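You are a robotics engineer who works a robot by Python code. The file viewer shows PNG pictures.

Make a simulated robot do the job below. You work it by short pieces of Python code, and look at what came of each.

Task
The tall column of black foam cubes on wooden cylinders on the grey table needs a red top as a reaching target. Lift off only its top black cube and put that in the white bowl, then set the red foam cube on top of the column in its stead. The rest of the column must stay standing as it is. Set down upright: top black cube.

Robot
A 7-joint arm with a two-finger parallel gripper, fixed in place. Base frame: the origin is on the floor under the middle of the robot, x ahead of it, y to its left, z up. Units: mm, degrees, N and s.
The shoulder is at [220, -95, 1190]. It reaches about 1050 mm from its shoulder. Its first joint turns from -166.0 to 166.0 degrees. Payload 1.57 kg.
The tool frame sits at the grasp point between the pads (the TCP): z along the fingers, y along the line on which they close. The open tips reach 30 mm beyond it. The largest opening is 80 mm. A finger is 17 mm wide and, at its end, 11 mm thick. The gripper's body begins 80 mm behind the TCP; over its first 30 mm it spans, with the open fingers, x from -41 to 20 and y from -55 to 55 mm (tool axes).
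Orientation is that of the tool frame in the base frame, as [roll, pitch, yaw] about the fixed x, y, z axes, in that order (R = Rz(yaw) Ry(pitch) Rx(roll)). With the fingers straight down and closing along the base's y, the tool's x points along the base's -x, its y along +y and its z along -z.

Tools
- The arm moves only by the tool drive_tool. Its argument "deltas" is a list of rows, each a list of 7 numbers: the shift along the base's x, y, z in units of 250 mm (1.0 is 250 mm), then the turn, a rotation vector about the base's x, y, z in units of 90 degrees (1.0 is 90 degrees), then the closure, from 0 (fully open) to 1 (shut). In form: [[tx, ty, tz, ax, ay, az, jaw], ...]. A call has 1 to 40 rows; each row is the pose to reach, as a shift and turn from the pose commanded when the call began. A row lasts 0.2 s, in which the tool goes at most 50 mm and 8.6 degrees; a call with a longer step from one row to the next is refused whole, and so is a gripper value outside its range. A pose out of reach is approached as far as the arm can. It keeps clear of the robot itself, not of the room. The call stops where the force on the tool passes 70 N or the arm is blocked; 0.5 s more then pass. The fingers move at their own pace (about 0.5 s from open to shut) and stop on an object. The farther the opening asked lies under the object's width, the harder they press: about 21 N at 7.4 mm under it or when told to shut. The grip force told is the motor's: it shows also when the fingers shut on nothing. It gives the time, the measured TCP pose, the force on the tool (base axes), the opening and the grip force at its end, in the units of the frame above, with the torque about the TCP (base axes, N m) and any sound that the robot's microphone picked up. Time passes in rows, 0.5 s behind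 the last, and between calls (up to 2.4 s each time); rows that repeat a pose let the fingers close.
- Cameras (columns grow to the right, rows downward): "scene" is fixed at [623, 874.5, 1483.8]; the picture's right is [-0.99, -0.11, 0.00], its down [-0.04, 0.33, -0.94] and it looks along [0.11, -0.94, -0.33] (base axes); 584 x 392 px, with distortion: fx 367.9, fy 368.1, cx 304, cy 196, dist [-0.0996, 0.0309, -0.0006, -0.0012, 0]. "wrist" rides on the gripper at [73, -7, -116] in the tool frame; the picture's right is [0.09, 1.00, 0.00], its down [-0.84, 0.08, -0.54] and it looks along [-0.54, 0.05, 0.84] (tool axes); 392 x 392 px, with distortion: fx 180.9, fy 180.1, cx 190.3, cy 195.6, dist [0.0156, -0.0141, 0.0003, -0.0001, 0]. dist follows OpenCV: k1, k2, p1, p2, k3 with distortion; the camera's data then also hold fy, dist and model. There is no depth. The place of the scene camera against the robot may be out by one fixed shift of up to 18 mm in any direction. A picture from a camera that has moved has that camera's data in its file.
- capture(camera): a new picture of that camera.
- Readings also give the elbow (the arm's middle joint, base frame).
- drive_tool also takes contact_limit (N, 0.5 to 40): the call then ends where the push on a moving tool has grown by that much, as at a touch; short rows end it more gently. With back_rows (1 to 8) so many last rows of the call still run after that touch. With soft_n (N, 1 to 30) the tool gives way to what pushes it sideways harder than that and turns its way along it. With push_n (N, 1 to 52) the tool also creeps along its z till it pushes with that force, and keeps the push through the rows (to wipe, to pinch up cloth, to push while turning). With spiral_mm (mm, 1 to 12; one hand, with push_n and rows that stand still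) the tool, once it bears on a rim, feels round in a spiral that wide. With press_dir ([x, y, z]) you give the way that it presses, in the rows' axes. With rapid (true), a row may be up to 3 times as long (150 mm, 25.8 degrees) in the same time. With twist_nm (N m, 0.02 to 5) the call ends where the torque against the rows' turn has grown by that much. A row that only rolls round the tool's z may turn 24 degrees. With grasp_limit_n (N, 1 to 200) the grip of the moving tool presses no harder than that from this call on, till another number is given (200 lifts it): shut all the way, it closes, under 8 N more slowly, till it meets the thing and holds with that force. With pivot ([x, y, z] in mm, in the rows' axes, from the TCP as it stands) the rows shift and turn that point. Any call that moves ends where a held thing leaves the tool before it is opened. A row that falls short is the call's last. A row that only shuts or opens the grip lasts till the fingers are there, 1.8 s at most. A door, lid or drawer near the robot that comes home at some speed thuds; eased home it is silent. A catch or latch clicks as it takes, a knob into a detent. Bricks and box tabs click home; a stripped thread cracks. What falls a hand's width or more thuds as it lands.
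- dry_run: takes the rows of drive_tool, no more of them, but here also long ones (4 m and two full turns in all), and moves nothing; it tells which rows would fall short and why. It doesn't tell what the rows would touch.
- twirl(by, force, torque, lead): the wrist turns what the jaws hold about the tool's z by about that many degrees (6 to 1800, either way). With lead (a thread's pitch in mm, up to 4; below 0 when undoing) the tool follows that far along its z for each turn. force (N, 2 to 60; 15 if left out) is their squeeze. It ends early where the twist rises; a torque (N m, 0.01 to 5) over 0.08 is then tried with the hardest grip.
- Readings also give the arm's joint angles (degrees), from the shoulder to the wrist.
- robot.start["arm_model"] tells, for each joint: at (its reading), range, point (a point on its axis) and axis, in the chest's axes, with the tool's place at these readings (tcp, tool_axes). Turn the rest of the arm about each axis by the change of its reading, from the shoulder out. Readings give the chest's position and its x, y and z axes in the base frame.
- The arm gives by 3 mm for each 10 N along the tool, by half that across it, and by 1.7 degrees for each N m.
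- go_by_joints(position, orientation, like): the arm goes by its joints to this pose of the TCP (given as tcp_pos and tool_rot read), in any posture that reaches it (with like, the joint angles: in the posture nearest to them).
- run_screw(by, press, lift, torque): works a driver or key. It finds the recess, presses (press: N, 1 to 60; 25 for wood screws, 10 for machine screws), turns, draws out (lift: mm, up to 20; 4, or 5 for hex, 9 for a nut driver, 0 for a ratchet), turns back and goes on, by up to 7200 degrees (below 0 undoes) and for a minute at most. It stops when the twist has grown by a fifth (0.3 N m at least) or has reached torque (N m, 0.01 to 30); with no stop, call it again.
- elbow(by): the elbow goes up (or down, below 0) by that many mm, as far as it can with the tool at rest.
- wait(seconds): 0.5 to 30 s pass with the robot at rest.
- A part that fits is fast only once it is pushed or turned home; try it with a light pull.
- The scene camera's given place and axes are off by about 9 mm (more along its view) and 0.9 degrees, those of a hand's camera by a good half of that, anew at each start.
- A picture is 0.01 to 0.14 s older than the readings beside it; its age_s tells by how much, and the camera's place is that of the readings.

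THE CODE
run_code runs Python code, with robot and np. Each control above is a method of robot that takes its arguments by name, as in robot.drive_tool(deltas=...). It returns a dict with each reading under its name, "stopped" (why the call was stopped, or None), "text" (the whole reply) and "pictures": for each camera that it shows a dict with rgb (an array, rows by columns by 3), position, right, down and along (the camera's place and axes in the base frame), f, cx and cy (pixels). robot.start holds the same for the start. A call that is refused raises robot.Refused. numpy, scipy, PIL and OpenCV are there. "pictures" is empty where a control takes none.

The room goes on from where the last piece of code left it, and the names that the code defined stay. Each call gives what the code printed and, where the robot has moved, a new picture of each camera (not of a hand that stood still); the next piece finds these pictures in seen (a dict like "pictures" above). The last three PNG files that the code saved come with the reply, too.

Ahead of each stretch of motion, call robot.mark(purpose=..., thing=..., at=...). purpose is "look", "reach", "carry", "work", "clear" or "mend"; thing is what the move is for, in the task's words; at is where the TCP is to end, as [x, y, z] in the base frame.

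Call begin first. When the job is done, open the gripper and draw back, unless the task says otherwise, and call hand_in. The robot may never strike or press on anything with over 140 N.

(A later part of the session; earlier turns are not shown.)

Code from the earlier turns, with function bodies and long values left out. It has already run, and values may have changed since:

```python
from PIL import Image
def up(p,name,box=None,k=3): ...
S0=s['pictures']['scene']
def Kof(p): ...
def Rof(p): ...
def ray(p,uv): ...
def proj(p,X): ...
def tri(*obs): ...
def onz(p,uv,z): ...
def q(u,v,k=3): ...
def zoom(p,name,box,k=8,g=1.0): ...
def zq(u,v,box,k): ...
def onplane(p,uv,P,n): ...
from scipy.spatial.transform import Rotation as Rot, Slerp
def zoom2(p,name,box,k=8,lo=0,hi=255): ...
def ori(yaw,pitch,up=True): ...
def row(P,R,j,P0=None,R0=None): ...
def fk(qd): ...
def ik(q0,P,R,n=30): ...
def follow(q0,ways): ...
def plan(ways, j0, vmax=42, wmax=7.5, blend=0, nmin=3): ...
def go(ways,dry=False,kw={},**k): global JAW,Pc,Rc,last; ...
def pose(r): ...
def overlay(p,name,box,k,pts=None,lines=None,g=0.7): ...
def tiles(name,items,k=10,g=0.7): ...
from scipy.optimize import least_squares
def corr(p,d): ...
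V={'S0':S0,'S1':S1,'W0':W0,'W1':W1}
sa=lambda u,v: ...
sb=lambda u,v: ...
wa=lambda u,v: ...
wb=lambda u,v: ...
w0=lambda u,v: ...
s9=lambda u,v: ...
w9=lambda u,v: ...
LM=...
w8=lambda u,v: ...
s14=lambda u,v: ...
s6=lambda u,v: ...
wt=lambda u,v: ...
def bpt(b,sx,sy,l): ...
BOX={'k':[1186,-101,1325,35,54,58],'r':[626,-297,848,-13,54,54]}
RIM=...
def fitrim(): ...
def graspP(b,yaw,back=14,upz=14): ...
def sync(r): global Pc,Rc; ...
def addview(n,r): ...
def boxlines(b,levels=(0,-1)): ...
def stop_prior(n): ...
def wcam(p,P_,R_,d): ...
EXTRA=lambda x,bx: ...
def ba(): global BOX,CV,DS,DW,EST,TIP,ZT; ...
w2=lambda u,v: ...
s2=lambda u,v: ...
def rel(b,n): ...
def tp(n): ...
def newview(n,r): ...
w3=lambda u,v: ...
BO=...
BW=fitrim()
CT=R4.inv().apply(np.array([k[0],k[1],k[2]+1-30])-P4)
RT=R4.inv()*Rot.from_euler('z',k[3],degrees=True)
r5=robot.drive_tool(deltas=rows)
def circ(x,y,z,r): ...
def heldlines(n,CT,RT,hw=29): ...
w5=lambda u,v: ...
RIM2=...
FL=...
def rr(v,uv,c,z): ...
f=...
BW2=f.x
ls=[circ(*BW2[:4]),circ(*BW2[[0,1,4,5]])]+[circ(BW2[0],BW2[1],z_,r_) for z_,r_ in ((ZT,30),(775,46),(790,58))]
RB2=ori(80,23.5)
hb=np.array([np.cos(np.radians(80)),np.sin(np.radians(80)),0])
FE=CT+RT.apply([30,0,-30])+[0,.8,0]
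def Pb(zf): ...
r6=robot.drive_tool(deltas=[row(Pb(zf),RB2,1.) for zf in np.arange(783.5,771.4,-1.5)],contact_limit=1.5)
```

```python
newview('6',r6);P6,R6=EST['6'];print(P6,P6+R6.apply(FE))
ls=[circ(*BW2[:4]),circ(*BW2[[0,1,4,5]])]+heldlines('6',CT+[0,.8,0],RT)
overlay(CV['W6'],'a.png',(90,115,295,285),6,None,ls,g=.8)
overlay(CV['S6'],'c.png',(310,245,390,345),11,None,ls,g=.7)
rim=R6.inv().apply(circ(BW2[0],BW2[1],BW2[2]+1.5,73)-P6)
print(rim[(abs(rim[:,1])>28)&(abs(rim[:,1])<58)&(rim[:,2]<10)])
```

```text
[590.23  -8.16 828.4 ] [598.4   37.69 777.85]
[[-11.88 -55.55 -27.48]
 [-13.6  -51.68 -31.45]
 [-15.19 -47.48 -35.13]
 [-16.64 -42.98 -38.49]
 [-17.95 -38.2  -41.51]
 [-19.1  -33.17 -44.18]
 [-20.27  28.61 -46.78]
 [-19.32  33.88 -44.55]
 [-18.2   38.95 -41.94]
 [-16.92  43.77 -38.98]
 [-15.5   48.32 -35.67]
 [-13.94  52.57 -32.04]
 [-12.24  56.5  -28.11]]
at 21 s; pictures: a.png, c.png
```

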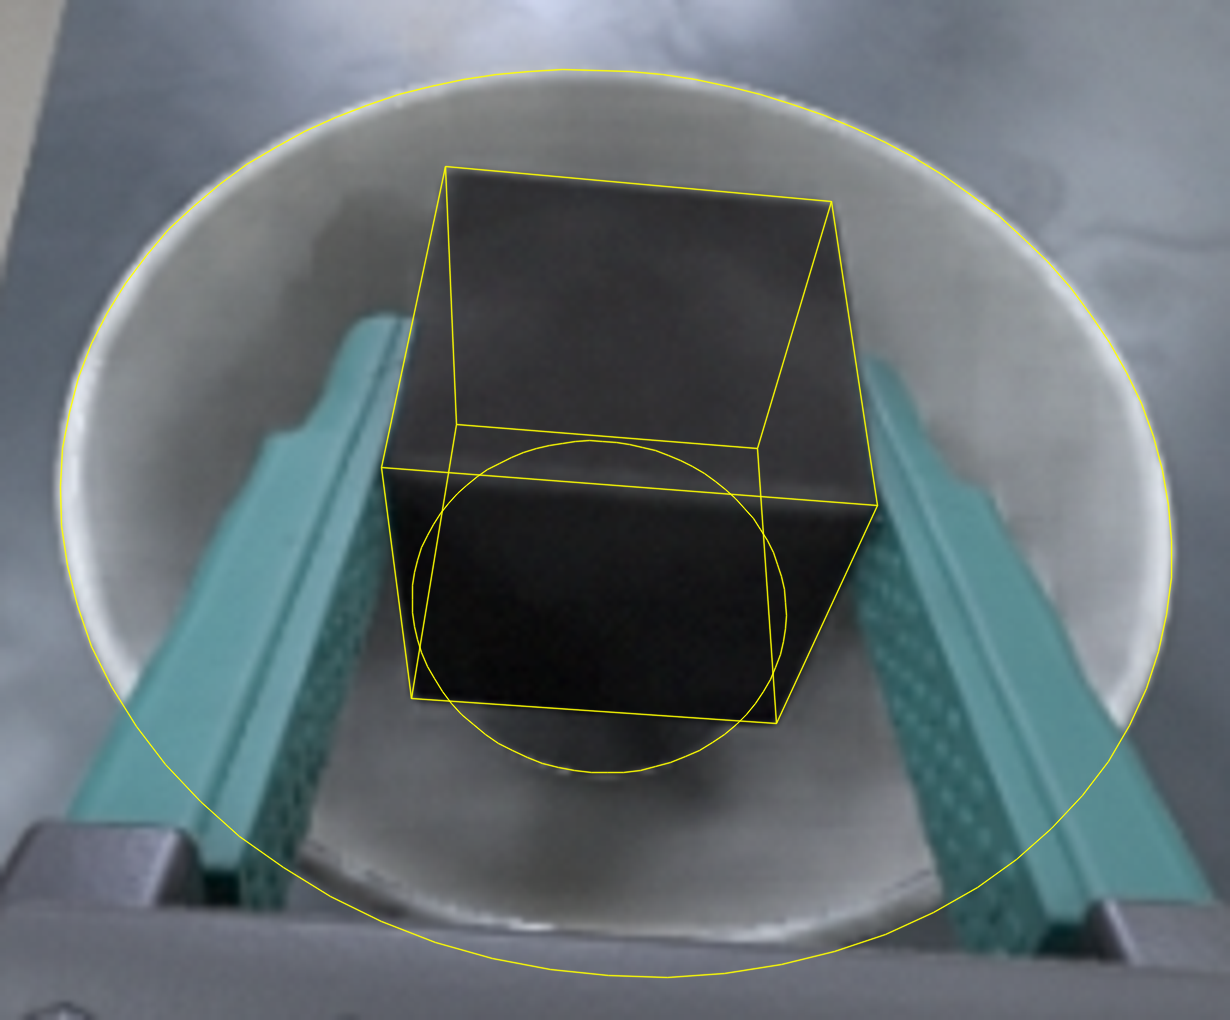

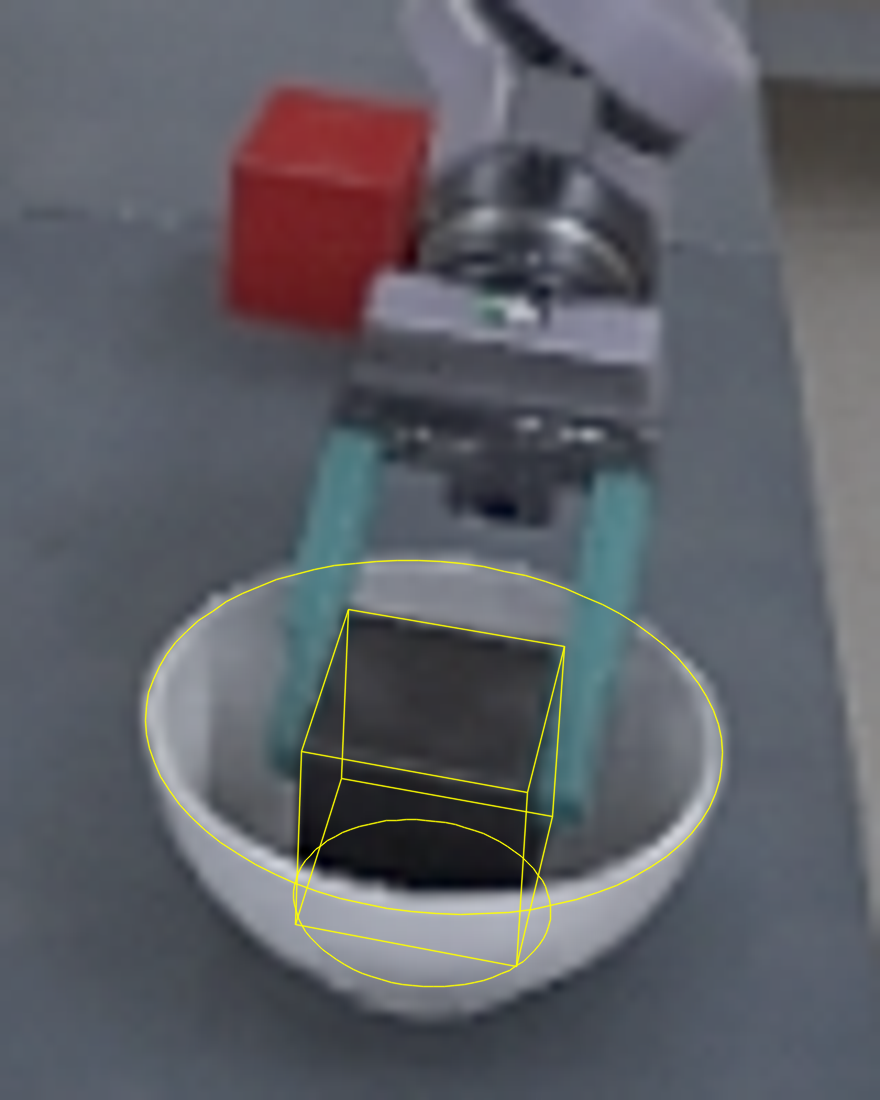

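```python
Pc,Rc=EST['6']
robot.mark(purpose='clear',thing='top black cube',at=[float(v) for v in Pc+[0,-15,65]])
r=robot.drive_tool(deltas=[[0,0,0,0,0,0,.12]]);JAW=.12;print(r['opening'],r['ft_force'],r['text'][-200:])
rb=BOX['r'];yr=rb[3]+90;RR=ori(yr,17);GR=graspP(rb,yr,19,14);hr=np.array([np.cos(np.radians(yr)),np.sin(np.radians(yr)),0])
if r['opening']>66:
    go([(Pc+[0,0,65]-hb*20,Rc,0.)],vmax=30)
    robot.mark(purpose='reach',thing='red foam cube',at=[float(v) for v in GR])
    r7=go([(GR+[0,0,95]+hr*30,RR,0.),(GR+[0,0,52]-hr*25,RR,0.)],blend=.7)
```

```text
70.2 [0.8, 0.0, 0.0] ow: [638.5, -167.6, 1294.6]
joints allow a turn about the tool's z of: [250.0, -270.0]
chest position: [220.9, -0.4, 1189.6]
chest axes: [[1.0, 0.0, -0.001], [0.0, 1.0, 0.0008], [0.001, -0.0008, 1.0]]
5 rows; stopped: None
clock: 23.2
tcp_pos: [587.3, -28.0, 892.0]
tool_rot: [-179.9, -66.2, 79.9]
ft_force: [-0.6, 0.0, 0.3]
torque: [-0.02, -0.01, 0.0]
opening: 80.0
finger_force: 0.0
joint angles: [10.4, 61.6, -11.9, 131.6, 60.6, 90.3, -40.8]
elbow: [613.8, -175.6, 1361.7]
joints allow a turn about the tool's z of: [250.0, -280.0]
chest position: [220.9, -0.5, 1189.6]
chest axes: [[1.0, 0.0001, -0.001], [-0.0001, 1.0, 0.0008], [0.001, -0.0008, 1.0]]
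11 rows; stopped: None
clock: 25.8
tcp_pos: [618.2, -366.4, 855.3]
tool_rot: [-178.9, -73.0, 75.2]
ft_force: [0.4, 0.2, -0.5]
torque: [-0.01, -0.01, 0.02]
opening: 80.0
finger_force: 0.1
joint angles: [43.6, 74.9, -14.7, 87.6, 18.9, 116.0, -31.1]
elbow: [521.8, -401.7, 1266.6]
joints allow a turn about the tool's z of: [240.0, -220.0]
chest position: [222.4, -0.9, 1188.1]
chest axes: [[1.0, 0.0, -0.001], [0.0, 1.0, 0.0017], [0.001, -0.0017, 1.0]]
at 26 s; pictures: scene, wrist
```

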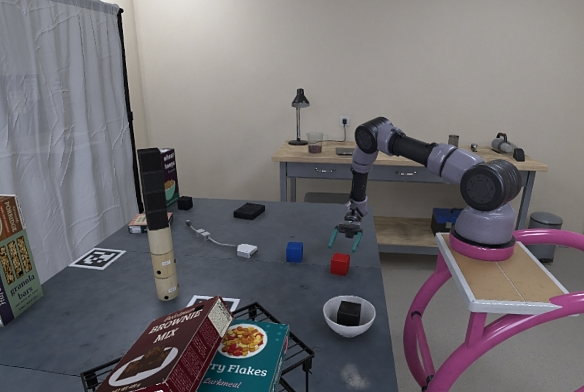

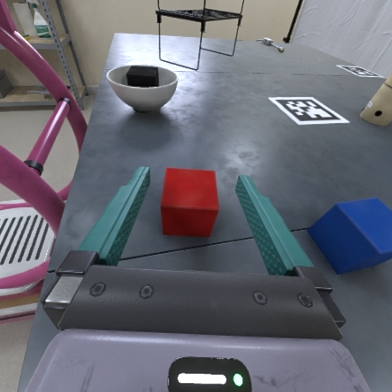

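```python
newview('7',r7);rel(BOX['r'],'7')
overlay(CV['W7'],'a.png',(140,155,250,250),10,tp('7'),boxlines(BOX['r']),g=.8)
zoom(V['W7'],'b.png',(150,160,230,245),12,.8)
tiles('c.png',[(V['W7'],(100,55,190,118)),(V['W7'],(260,88,360,132))],k=11,g=.6)
```

```text
centre in tool [-48.21   0.21  61.84] tool yaw 76.24381829492496 pitch 16.995139830556557 roll -0.38110961072855026
c.png tile y 0
c.png tile y 693
at 26 s; pictures: a.png, b.png, c.png
```

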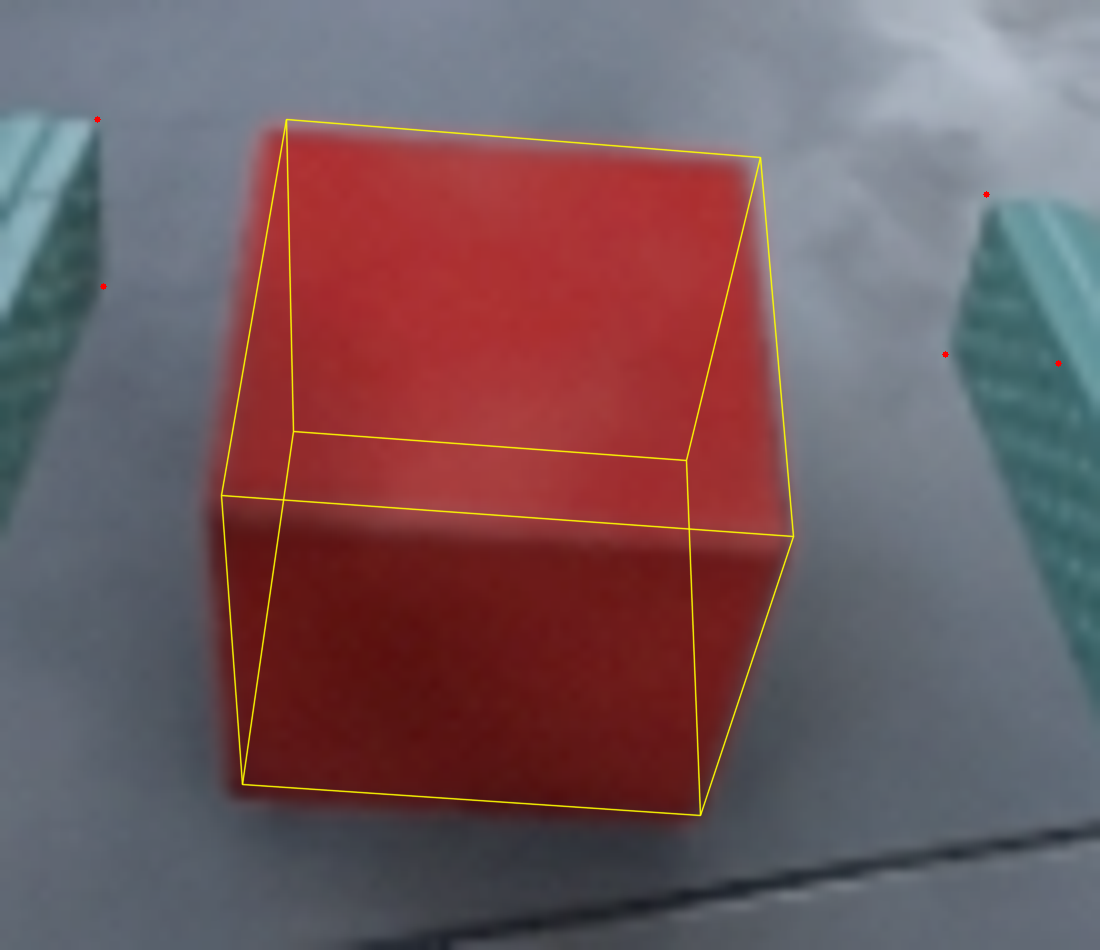

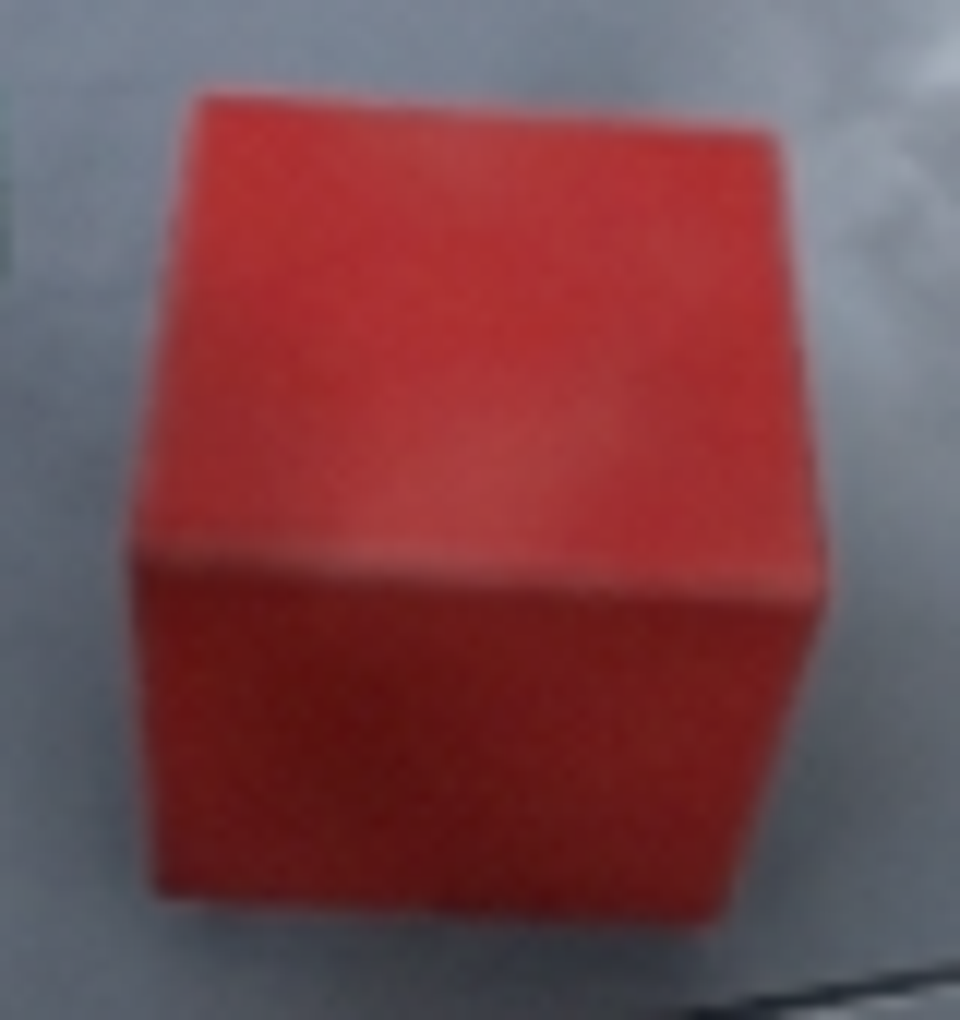

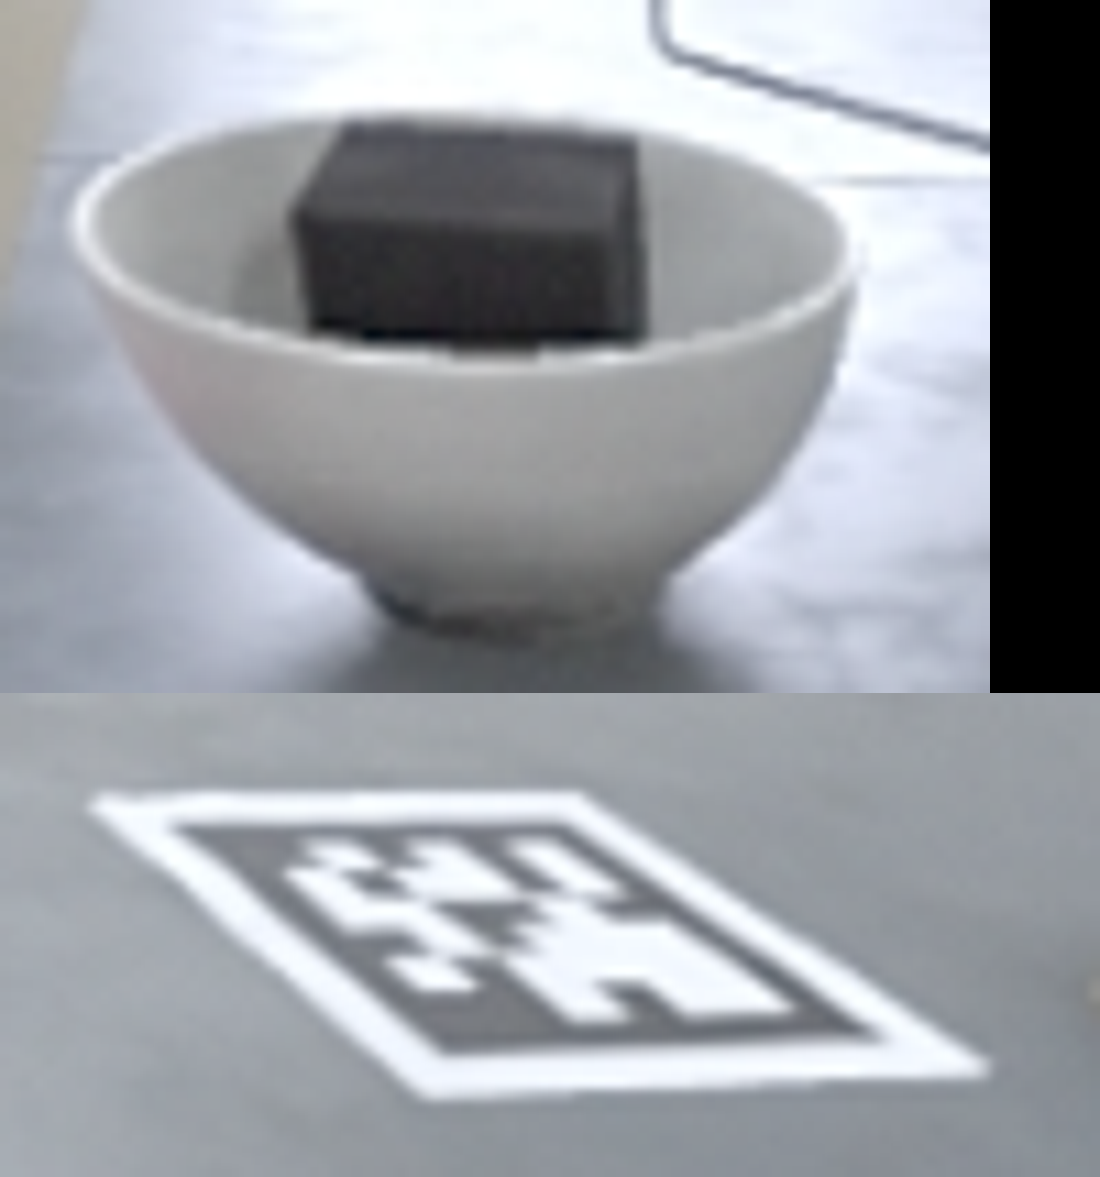

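```python
w7=lambda u,v:zq(u,v,(150,160),12);w7t=lambda u,v:zq(u,v-693,(260,88),11)
BO+=[('r',-1,1,0,'W7',w7(195,92),.5),('r',1,1,0,'W7',w7(779,130),.5),('r',-1,-1,0,'W7',w7(128,548),.5),('r',1,-1,0,'W7',w7(830,588),.5),('r',-1,-1,-1,'W7',w7(154,898),.5),('r',1,-1,-1,'W7',w7(718,929),.5)]
for n,uv in (('tA1',(997,1074)),('tA1i',(888,1041)),('tA2',(578,791)),('tA2i',(568,822))):LM[n][1].append(('W7',w7t(*uv)))
LM['tA3']=(1,[('W7',w7t(428,1101)),('S0',sb(657,892))]);LM['tA3i']=(1,[('W7',w7t(440,1056)),('S0',sb(592,920))])
LM['tA4']=(1,[('W7',w7t(78,796)),('W0',w0(1205,482))])
ba()
rb=BOX['r'];yr=rb[3]+90;RR=ori(yr,17);GR=graspP(rb,yr,19,14);print(GR,yr)
```

```text
DS [  1.35   8.77 -18.55  -0.14  -0.23  -0.28] [2.76 2.67 2.13 0.14 0.13 0.08]
DW [-1.79 -0.74 -4.38  0.23 -0.34  0.1 ] [0.36 0.68 1.09 0.08 0.08 0.11]
zt,tip [759.46  29.31   8.43] [1.37 0.95 0.21]
k [1200.08  -92.66 1316.4    34.51   56.95   60.22] [1.14 0.83 0.95 0.28 0.43 0.51]
r [ 627.68 -323.69  819.21  -12.96   57.85   59.25] [0.89 1.34 1.29 0.41 0.5  0.8 ]
rms 0.43559033895299065 []
0 [ 417.7   268.46 1454.09] [ 0.4  -0.94  0.89]
1 [1059.26 -131.42 1377.37] [ 0.36 -0.02  1.17]
2 [1140.84 -134.71 1323.63] [ 0.54 -0.81 -0.27]
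3 [1184.75 -103.42 1303.42] [-0.05 -0.22  0.02]
4 [1184.21 -104.67 1304.44] [ 0.41 -0.77  0.04]
5 [593.08 -15.21 898.1 ] [-0.62 -0.21  0.  ]
6 [590.23  -8.16 828.4 ] [ 0.03 -0.96  0.6 ]
7 [ 618.46 -367.28  855.09] [ 0.26 -0.88 -0.21]
[ 623.42 -342.21  803.21] 77.04119966077563
at 26 s; pictures: none, as the robot has not moved
```

```python
Pc,Rc=EST['7']
robot.mark(purpose='reach',thing='red foam cube',at=[float(v) for v in GR])
r8a=go([(GR,RR,0.)],vmax=20)
if r8a and not r8a['stopped'] and np.linalg.norm(r8a['ft_force'])<3:
    r8=robot.drive_tool(deltas=[[0,0,0,0,0,0,1.0]],grasp_limit_n=7);JAW=1.;print(r8['text'])
```

```text
5 rows; stopped: None
clock: 27.2
tcp_pos: [623.7, -340.5, 801.3]
tool_rot: [179.6, -72.8, 77.4]
ft_force: [0.4, 0.5, 0.4]
torque: [-0.01, 0.02, -0.02]
opening: 80.0
finger_force: 0.1
joint angles: [41.3, 80.6, -14.8, 85.5, 23.5, 112.9, -32.3]
elbow: [540.9, -393.0, 1222.4]
joints allow a turn about the tool's z of: [250.0, -220.0]
chest position: [222.4, -0.8, 1188.1]
chest axes: [[1.0, -0.0001, -0.001], [0.0001, 1.0, 0.0016], [0.001, -0.0016, 1.0]]
clock: 29.2
tcp_pos: [623.1, -339.8, 803.2]
tool_rot: [179.4, -72.9, 77.6]
ft_force: [0.8, 0.0, -0.6]
mean force: [-0.05, 0.11, -0.02]
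torque: [0.01, 0.02, -0.01]
opening: 59.4
finger_force: 5.2
joint angles: [41.4, 80.5, -14.7, 85.7, 23.5, 112.8, -32.3]
elbow: [541.6, -391.9, 1222.2]
joints allow a turn about the tool's z of: [250.0, -220.0]
chest position: [222.4, -0.8, 1188.1]
chest axes: [[1.0, 0.0, -0.001], [0.0, 1.0, 0.0016], [0.001, -0.0016, 1.0]]
at 29 s; pictures: scene, wrist
```

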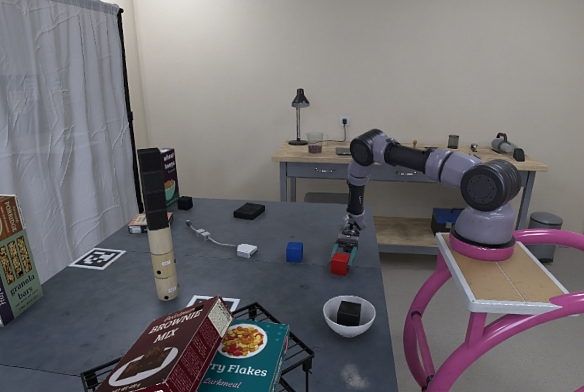

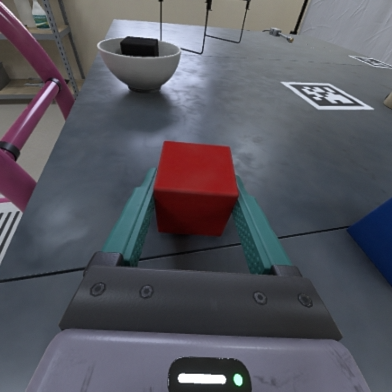

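```python
newview('8',r8);P8,R8=EST['8']
CTr=R8.inv().apply(np.array([rb[0],rb[1],ZT+30])-P8);RTr=R8.inv()*Rot.from_euler('z',yr,degrees=True);print(P8,CTr)
zoom(V['W8'],'a.png',(140,130,255,245),9,.8)
k=BOX['k'];k2=k.copy();k2[2]-=60
overlay(CV['S8'],'b.png',(125,135,185,240),11,None,boxlines(k2,(0,-1,-2,-3,-4)),g=.45)
overlay(CV['W1'],'c.png',(170,115,245,235),10,None,boxlines(k2,(0,-1,-2,-3,-4)),g=.4)
```

```text
[ 622.65 -340.69  803.09] [-7.83  1.04 20.92]
at 29 s; pictures: a.png, b.png, c.png
```

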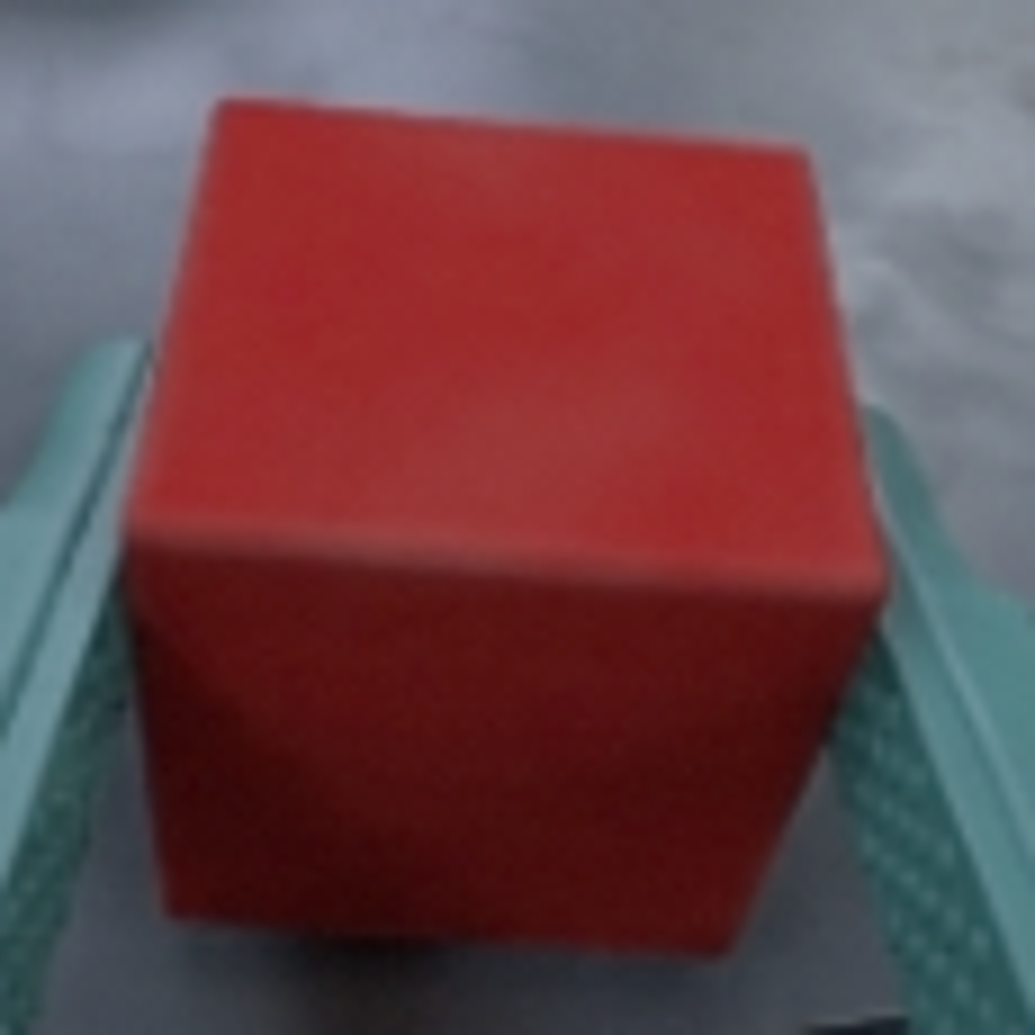

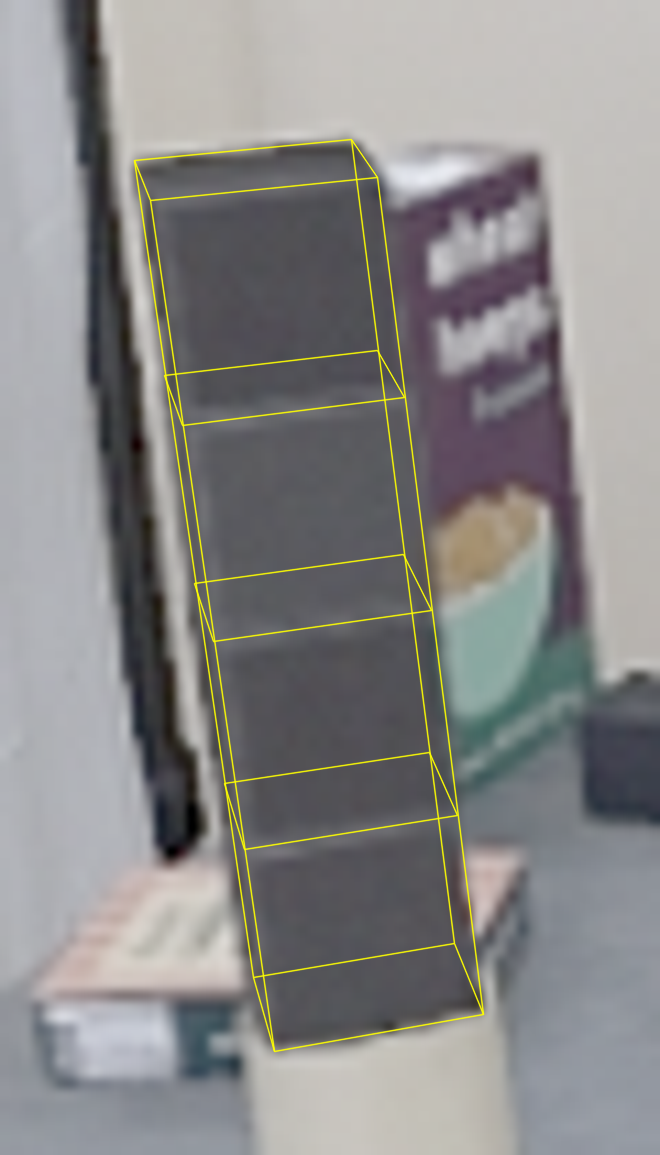

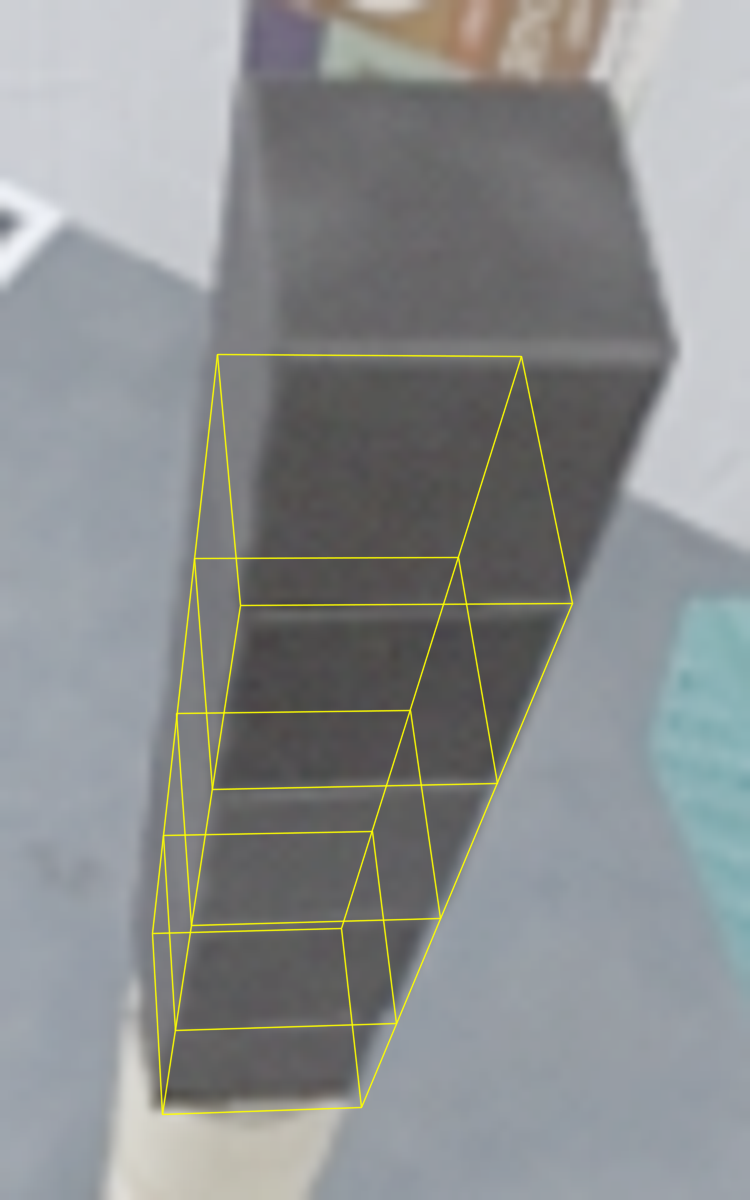

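```python
def fitheld(n,obs,RT_,c0,sz=58.):
    P_,R_=EST[n]
    def rs(x): return np.concatenate([proj(CV['W'+n],P_+R_.apply(x[:3]+RT_.apply(np.array(c)*sz/2)))[0]-uv for c,uv in obs])
    f=least_squares(rs,c0);print(f.x,np.abs(f.fun).max());return f.x
w8r=lambda u,v:zq(u,v,(140,130),9)
cs=[(1,1,1),(1,-1,1),(-1,1,1),(-1,-1,1),(-1,1,-1),(-1,-1,-1)]
cr=fitheld('8',list(zip(cs,[w8r(*u) for u in [(217,97),(810,149),(122,530),(890,588),(165,918),(735,958)]])),RTr,CTr)
cb=fitheld('3',list(zip(cs,[w3(*u) for u in [(268,72),(838,126),(172,515),(905,577),(217,882),(745,917)]])),RT,CT)
CTr=(CTr+cr)/2;CTr[1]=0
RP=ori(35.5,17);CP=np.array([1199.2,-93.1,1287.3]);GP=CP-RP.apply(CTr);print(GP,(RP*RTr).as_euler('xyz',degrees=True))
h=np.array([np.cos(np.radians(35.5)),np.sin(np.radians(35.5)),0])
Pc,Rc=EST['8'][0],RR
robot.mark(purpose='carry',thing='red foam cube',at=[float(v) for v in GP])
pl=plan([(Pc+[0,0,110],RR,1.),(GP-h*170+[0,0,40],RP,1.),(GP-h*12+[0,0,24],RP,1.)],1.,blend=.8)+[(GP-h*4+[0,0,18],RP,1.),(GP+[0,0,14],RP,1.)]
rows=[row(*w) for w in pl];print(np.array([w[0] for w in pl]).round(0))
d=robot.dry_run(deltas=rows)['text'];print(d)
if 'every row' in d and np.linalg.norm(cr-CTr)<4:
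    r9=robot.drive_tool(deltas=rows);Pc,Rc,JAW=pl[-1];print(r9['stopped'],r9['text'])
```

```text
[-6.13  0.38 20.81] 0.5932190373857225
[-10.01  -0.05  24.45] 1.4308978114521835
[1184.62 -103.5  1300.08] [ 0.18 -0.1  35.53]
[[ 623. -341.  817.]
 [ 623. -341.  843.]
 [ 625. -340.  883.]
 [ 636. -336.  918.]
 [ 658. -329.  948.]
 [ 685. -320.  976.]
 [ 713. -311. 1004.]
 [ 741. -302. 1032.]
 [ 768. -293. 1060.]
 [ 796. -284. 1088.]
 [ 824. -275. 1116.]
 [ 851. -266. 1143.]
 [ 879. -257. 1171.]
 [ 906. -248. 1199.]
 [ 934. -239. 1227.]
 [ 962. -230. 1255.]
 [ 989. -221. 1283.]
 [1017. -211. 1309.]
 [1046. -198. 1329.]
 [1077. -180. 1335.]
 [1110. -157. 1332.]
 [1142. -134. 1328.]
 [1164. -118. 1325.]
 [1175. -110. 1324.]
 [1181. -106. 1318.]
 [1185. -104. 1314.]]
every row is in reach
None clock: 35.5
tcp_pos: [1185.7, -103.6, 1313.3]
tool_rot: [179.0, -72.9, 36.6]
ft_force: [-0.3, 1.0, -0.9]
torque: [-0.02, 0.04, 0.02]
opening: 59.4
finger_force: 5.6
joint angles: [2.8, 69.7, -44.2, 19.8, 88.3, 65.9, 90.9]
elbow: [636.2, -143.3, 1311.3]
joints allow a turn about the tool's z of: [80.0, -270.0]
chest position: [221.6, -0.8, 1188.5]
chest axes: [[1.0, 0.0, -0.0013], [0.0, 1.0, 0.0007], [0.0013, -0.0007, 1.0]]
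at 35 s; pictures: scene, wrist
```

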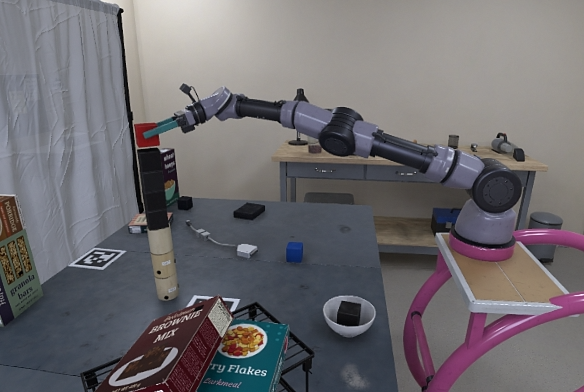

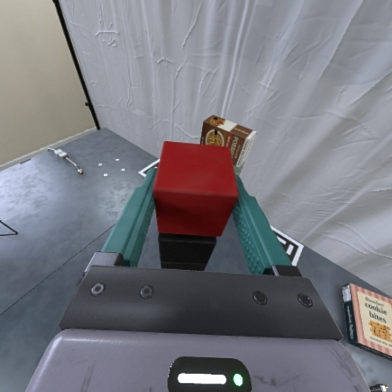

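```python
newview('9',r9);P9,R9=EST['9'];print(P9,P9+R9.apply(CTr),(R9*RTr).as_euler('xyz',degrees=True))
k2=np.array([1199.2,-93.1,1256.4,36.5,58,60])
ls=boxlines(k2,(0,-1,-2))+heldlines('9',CTr,RTr)
overlay(CV['W9'],'a.png',(140,132,250,278),8,None,ls,g=.45)
overlay(CV['S9'],'b.png',(125,112,185,185),14,None,ls,g=.55)
zoom(V['S9'],'c.png',(125,112,185,185),14,.55)
```

```text
[1185.23 -104.12 1314.37] [1199.82  -93.75 1301.56] [-0.07 -0.02 35.61]
at 35 s; pictures: a.png, b.png, c.png
```

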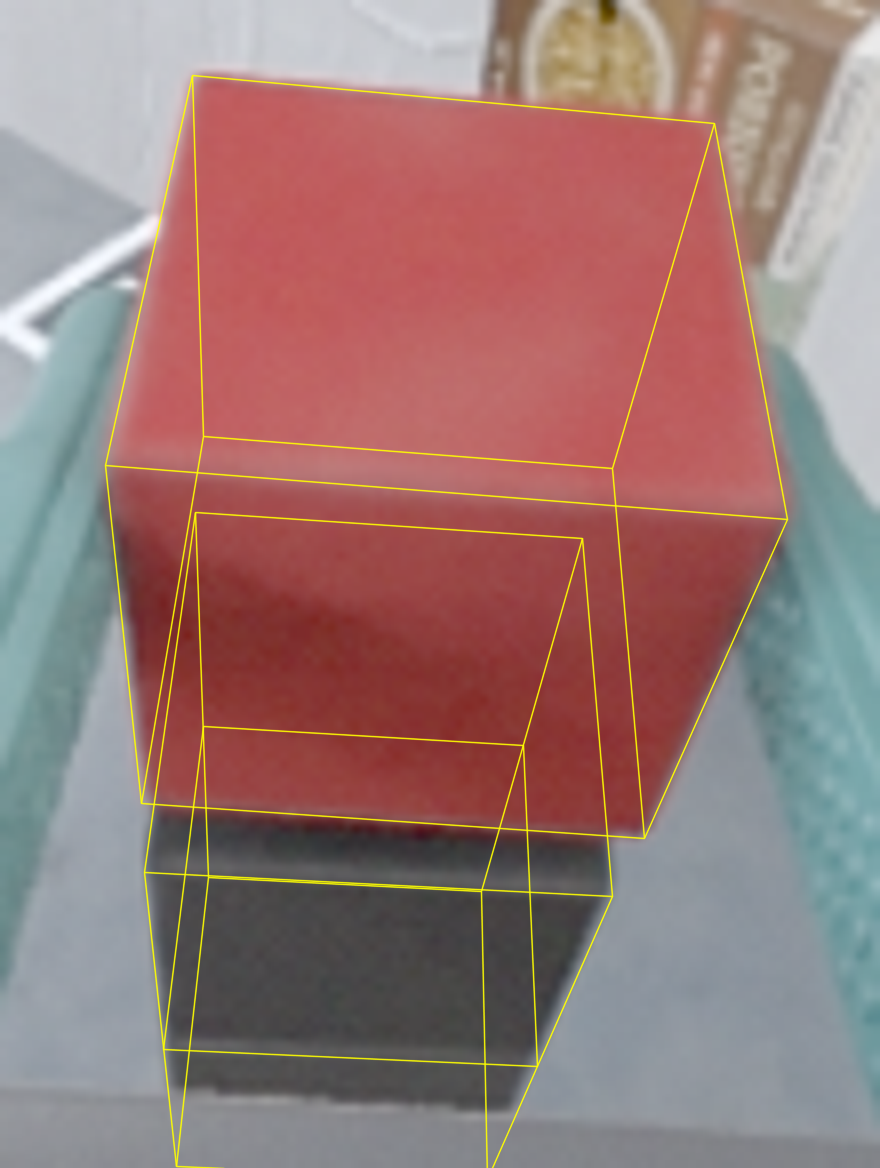

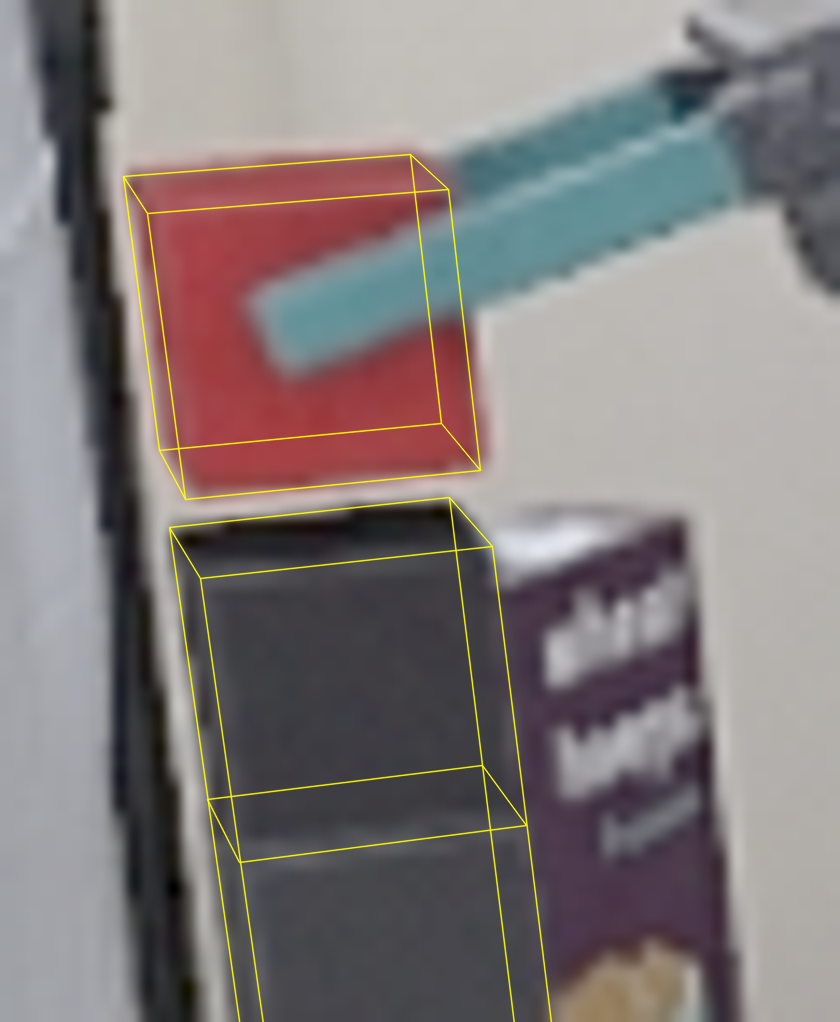

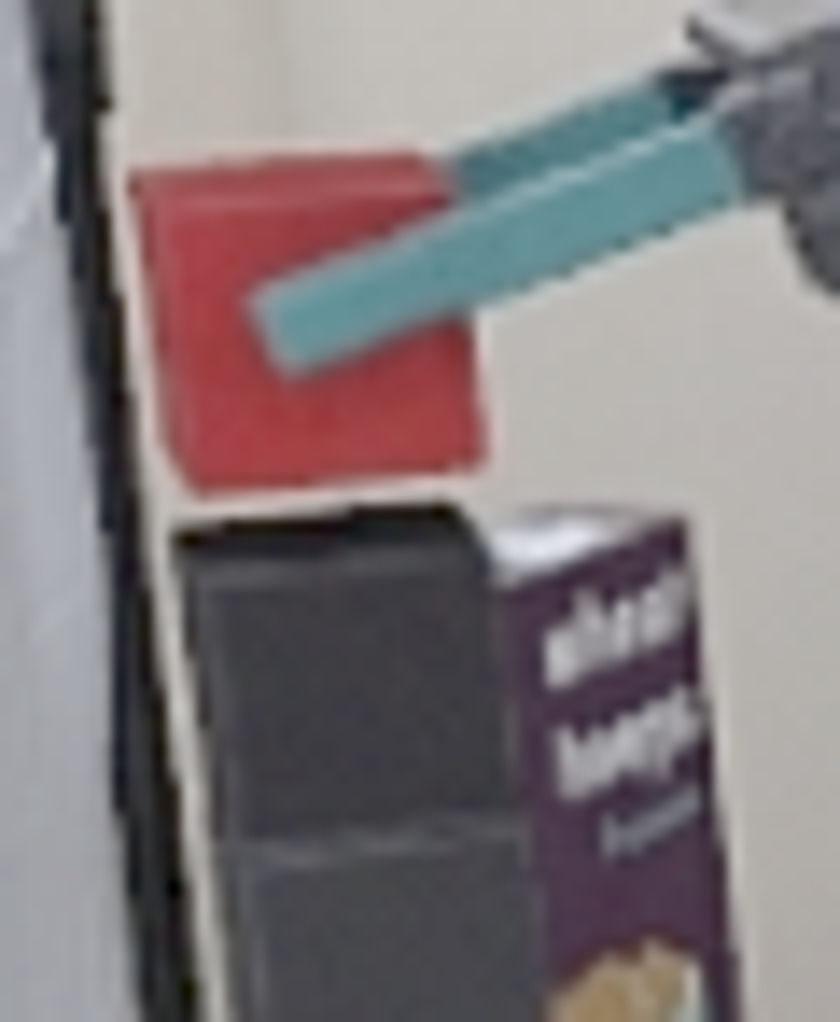

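```python
dz=[3,6,9,11,12.5,13.5,14.3,15,15.7,16.4,17.1,17.8]
r10=robot.drive_tool(deltas=[[-0.2/250,0.7/250,-d/250,0,0,0,1.] for d in dz],contact_limit=1.0)
print(r10['text'])
```

```text
clock: 37.9
tcp_pos: [1185.3, -102.5, 1299.7]
tool_rot: [179.1, -72.9, 36.5]
ft_force: [-0.2, 0.4, -0.4]
torque: [0.0, 0.01, -0.04]
opening: 59.4
finger_force: 6.2
joint angles: [1.7, 69.2, -43.1, 23.6, 88.9, 65.7, 87.5]
elbow: [636.8, -134.3, 1318.5]
joints allow a turn about the tool's z of: [80.0, -260.0]
chest position: [221.6, -0.8, 1188.4]
chest axes: [[1.0, 0.0, -0.0013], [0.0, 1.0, 0.0007], [0.0013, -0.0007, 1.0]]
stopped in row 10: the force on the tool changed by as much as was asked; the commanded pose now lies on the row's line, as far along as the tool got
at 38 s; pictures: scene, wrist
```

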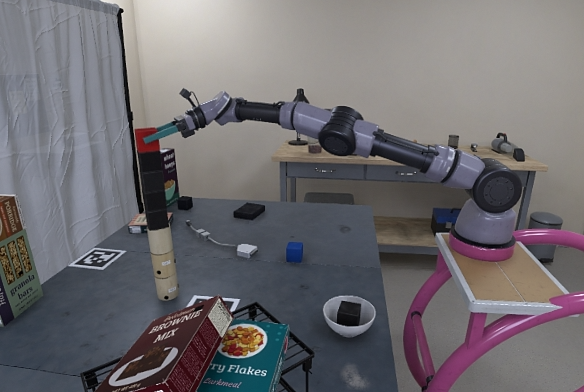

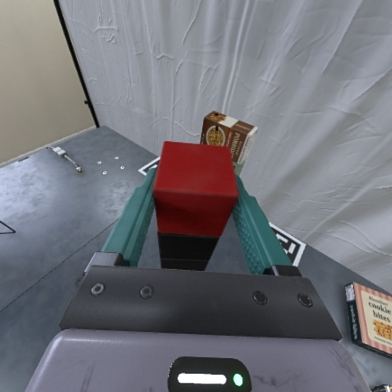

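```python
newview('A',r10);PA,RA=EST['A'];print(PA,PA+RA.apply(CTr))
zoom(V['WA'],'a.png',(140,132,250,278),7,.45)
def side(name,ps,box,k,g=.55):
    ims=[np.array(Image.fromarray(((p['rgb']/255.)**g*255).astype(np.uint8)).crop(box).resize(((box[2]-box[0])*k,(box[3]-box[1])*k),Image.BICUBIC)) for p in ps]
    Image.fromarray(np.hstack(ims)).save(name)
side('b.png',[S0,V['SA']],(125,115,180,195),12)
```

```text
[1185.62 -102.8  1300.18] [1200.2   -92.43 1287.37]
at 38 s; pictures: a.png, b.png
```

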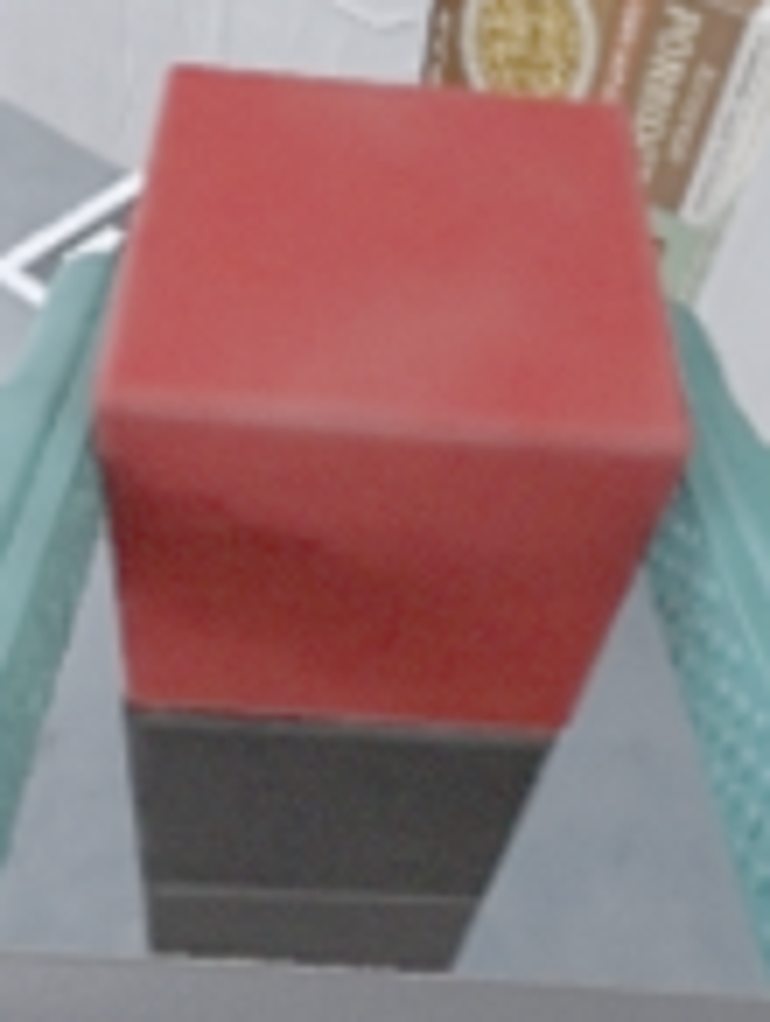

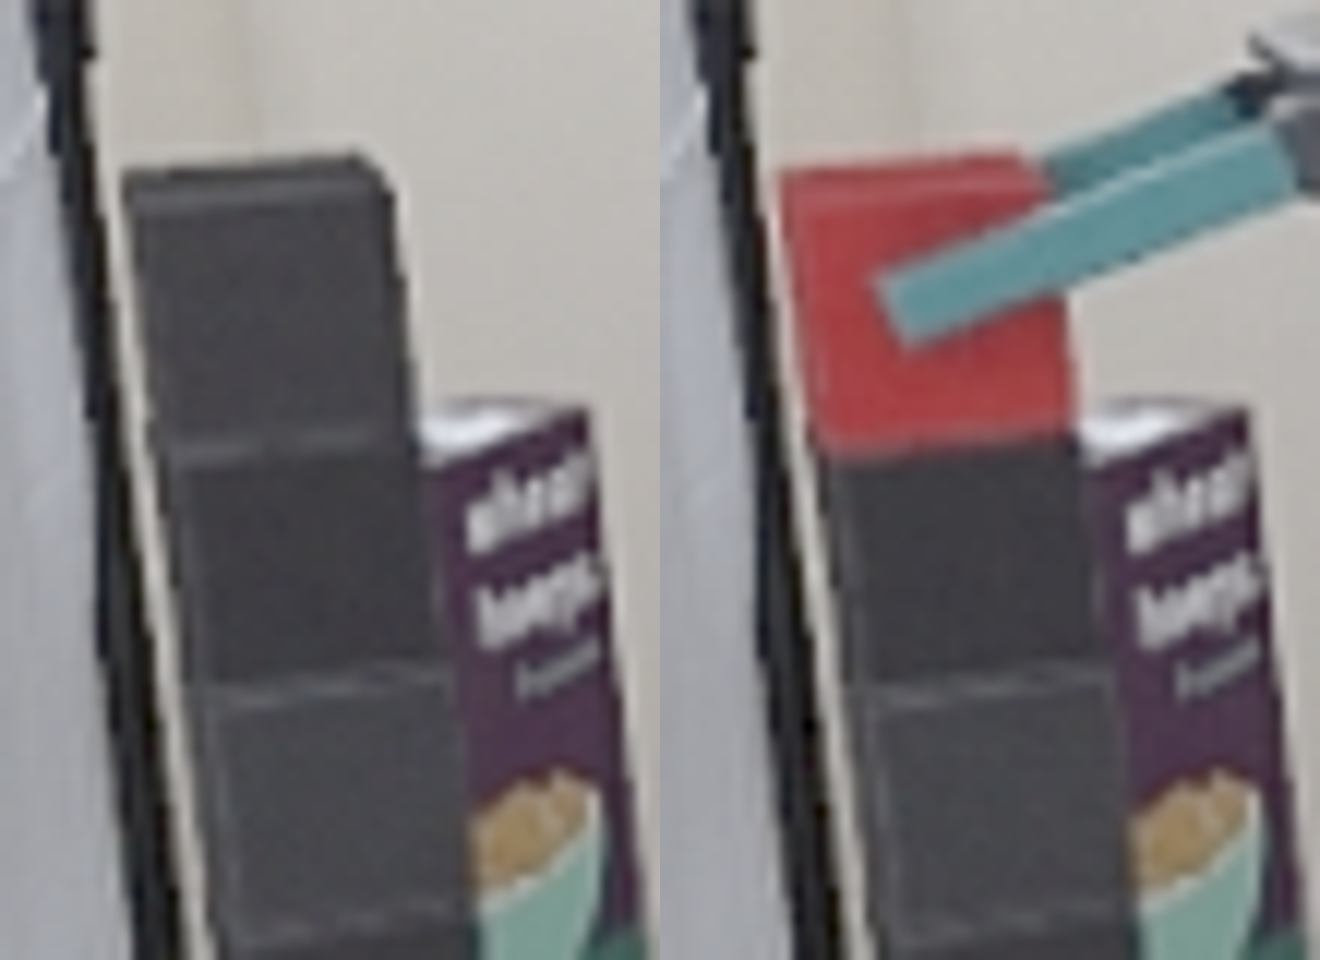

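```python
Pc,Rc=EST['A'];z=Rc.apply([0,0,1]);PE=Pc-z*170
robot.mark(purpose='clear',thing='red foam cube',at=[float(v) for v in PE])
r=robot.drive_tool(deltas=[[0,0,0,0,0,0,0.]]);JAW=0.;print(r['opening'])
if r['opening']>77:
    r11=robot.drive_tool(deltas=[row(Pc-z*d,Rc,0.) for d in (5,14,28,48,75,108,140,160,170)]);print(r11['text'])
```

```text
79.7
clock: 40.7
tcp_pos: [1054.4, -198.4, 1349.4]
tool_rot: [179.2, -72.9, 36.2]
ft_force: [-0.2, 0.5, -0.4]
torque: [-0.04, 0.0, 0.03]
opening: 79.7
finger_force: 0.0
joint angles: [-2.2, 46.4, -41.7, 66.5, 82.4, 82.0, 58.7]
elbow: [556.7, -108.9, 1466.2]
joints allow a turn about the tool's z of: [110.0, -230.0]
chest position: [221.5, -0.9, 1188.5]
chest axes: [[1.0, 0.0, -0.0011], [0.0, 1.0, 0.0008], [0.0011, -0.0008, 1.0]]
at 41 s; pictures: scene, wrist
```

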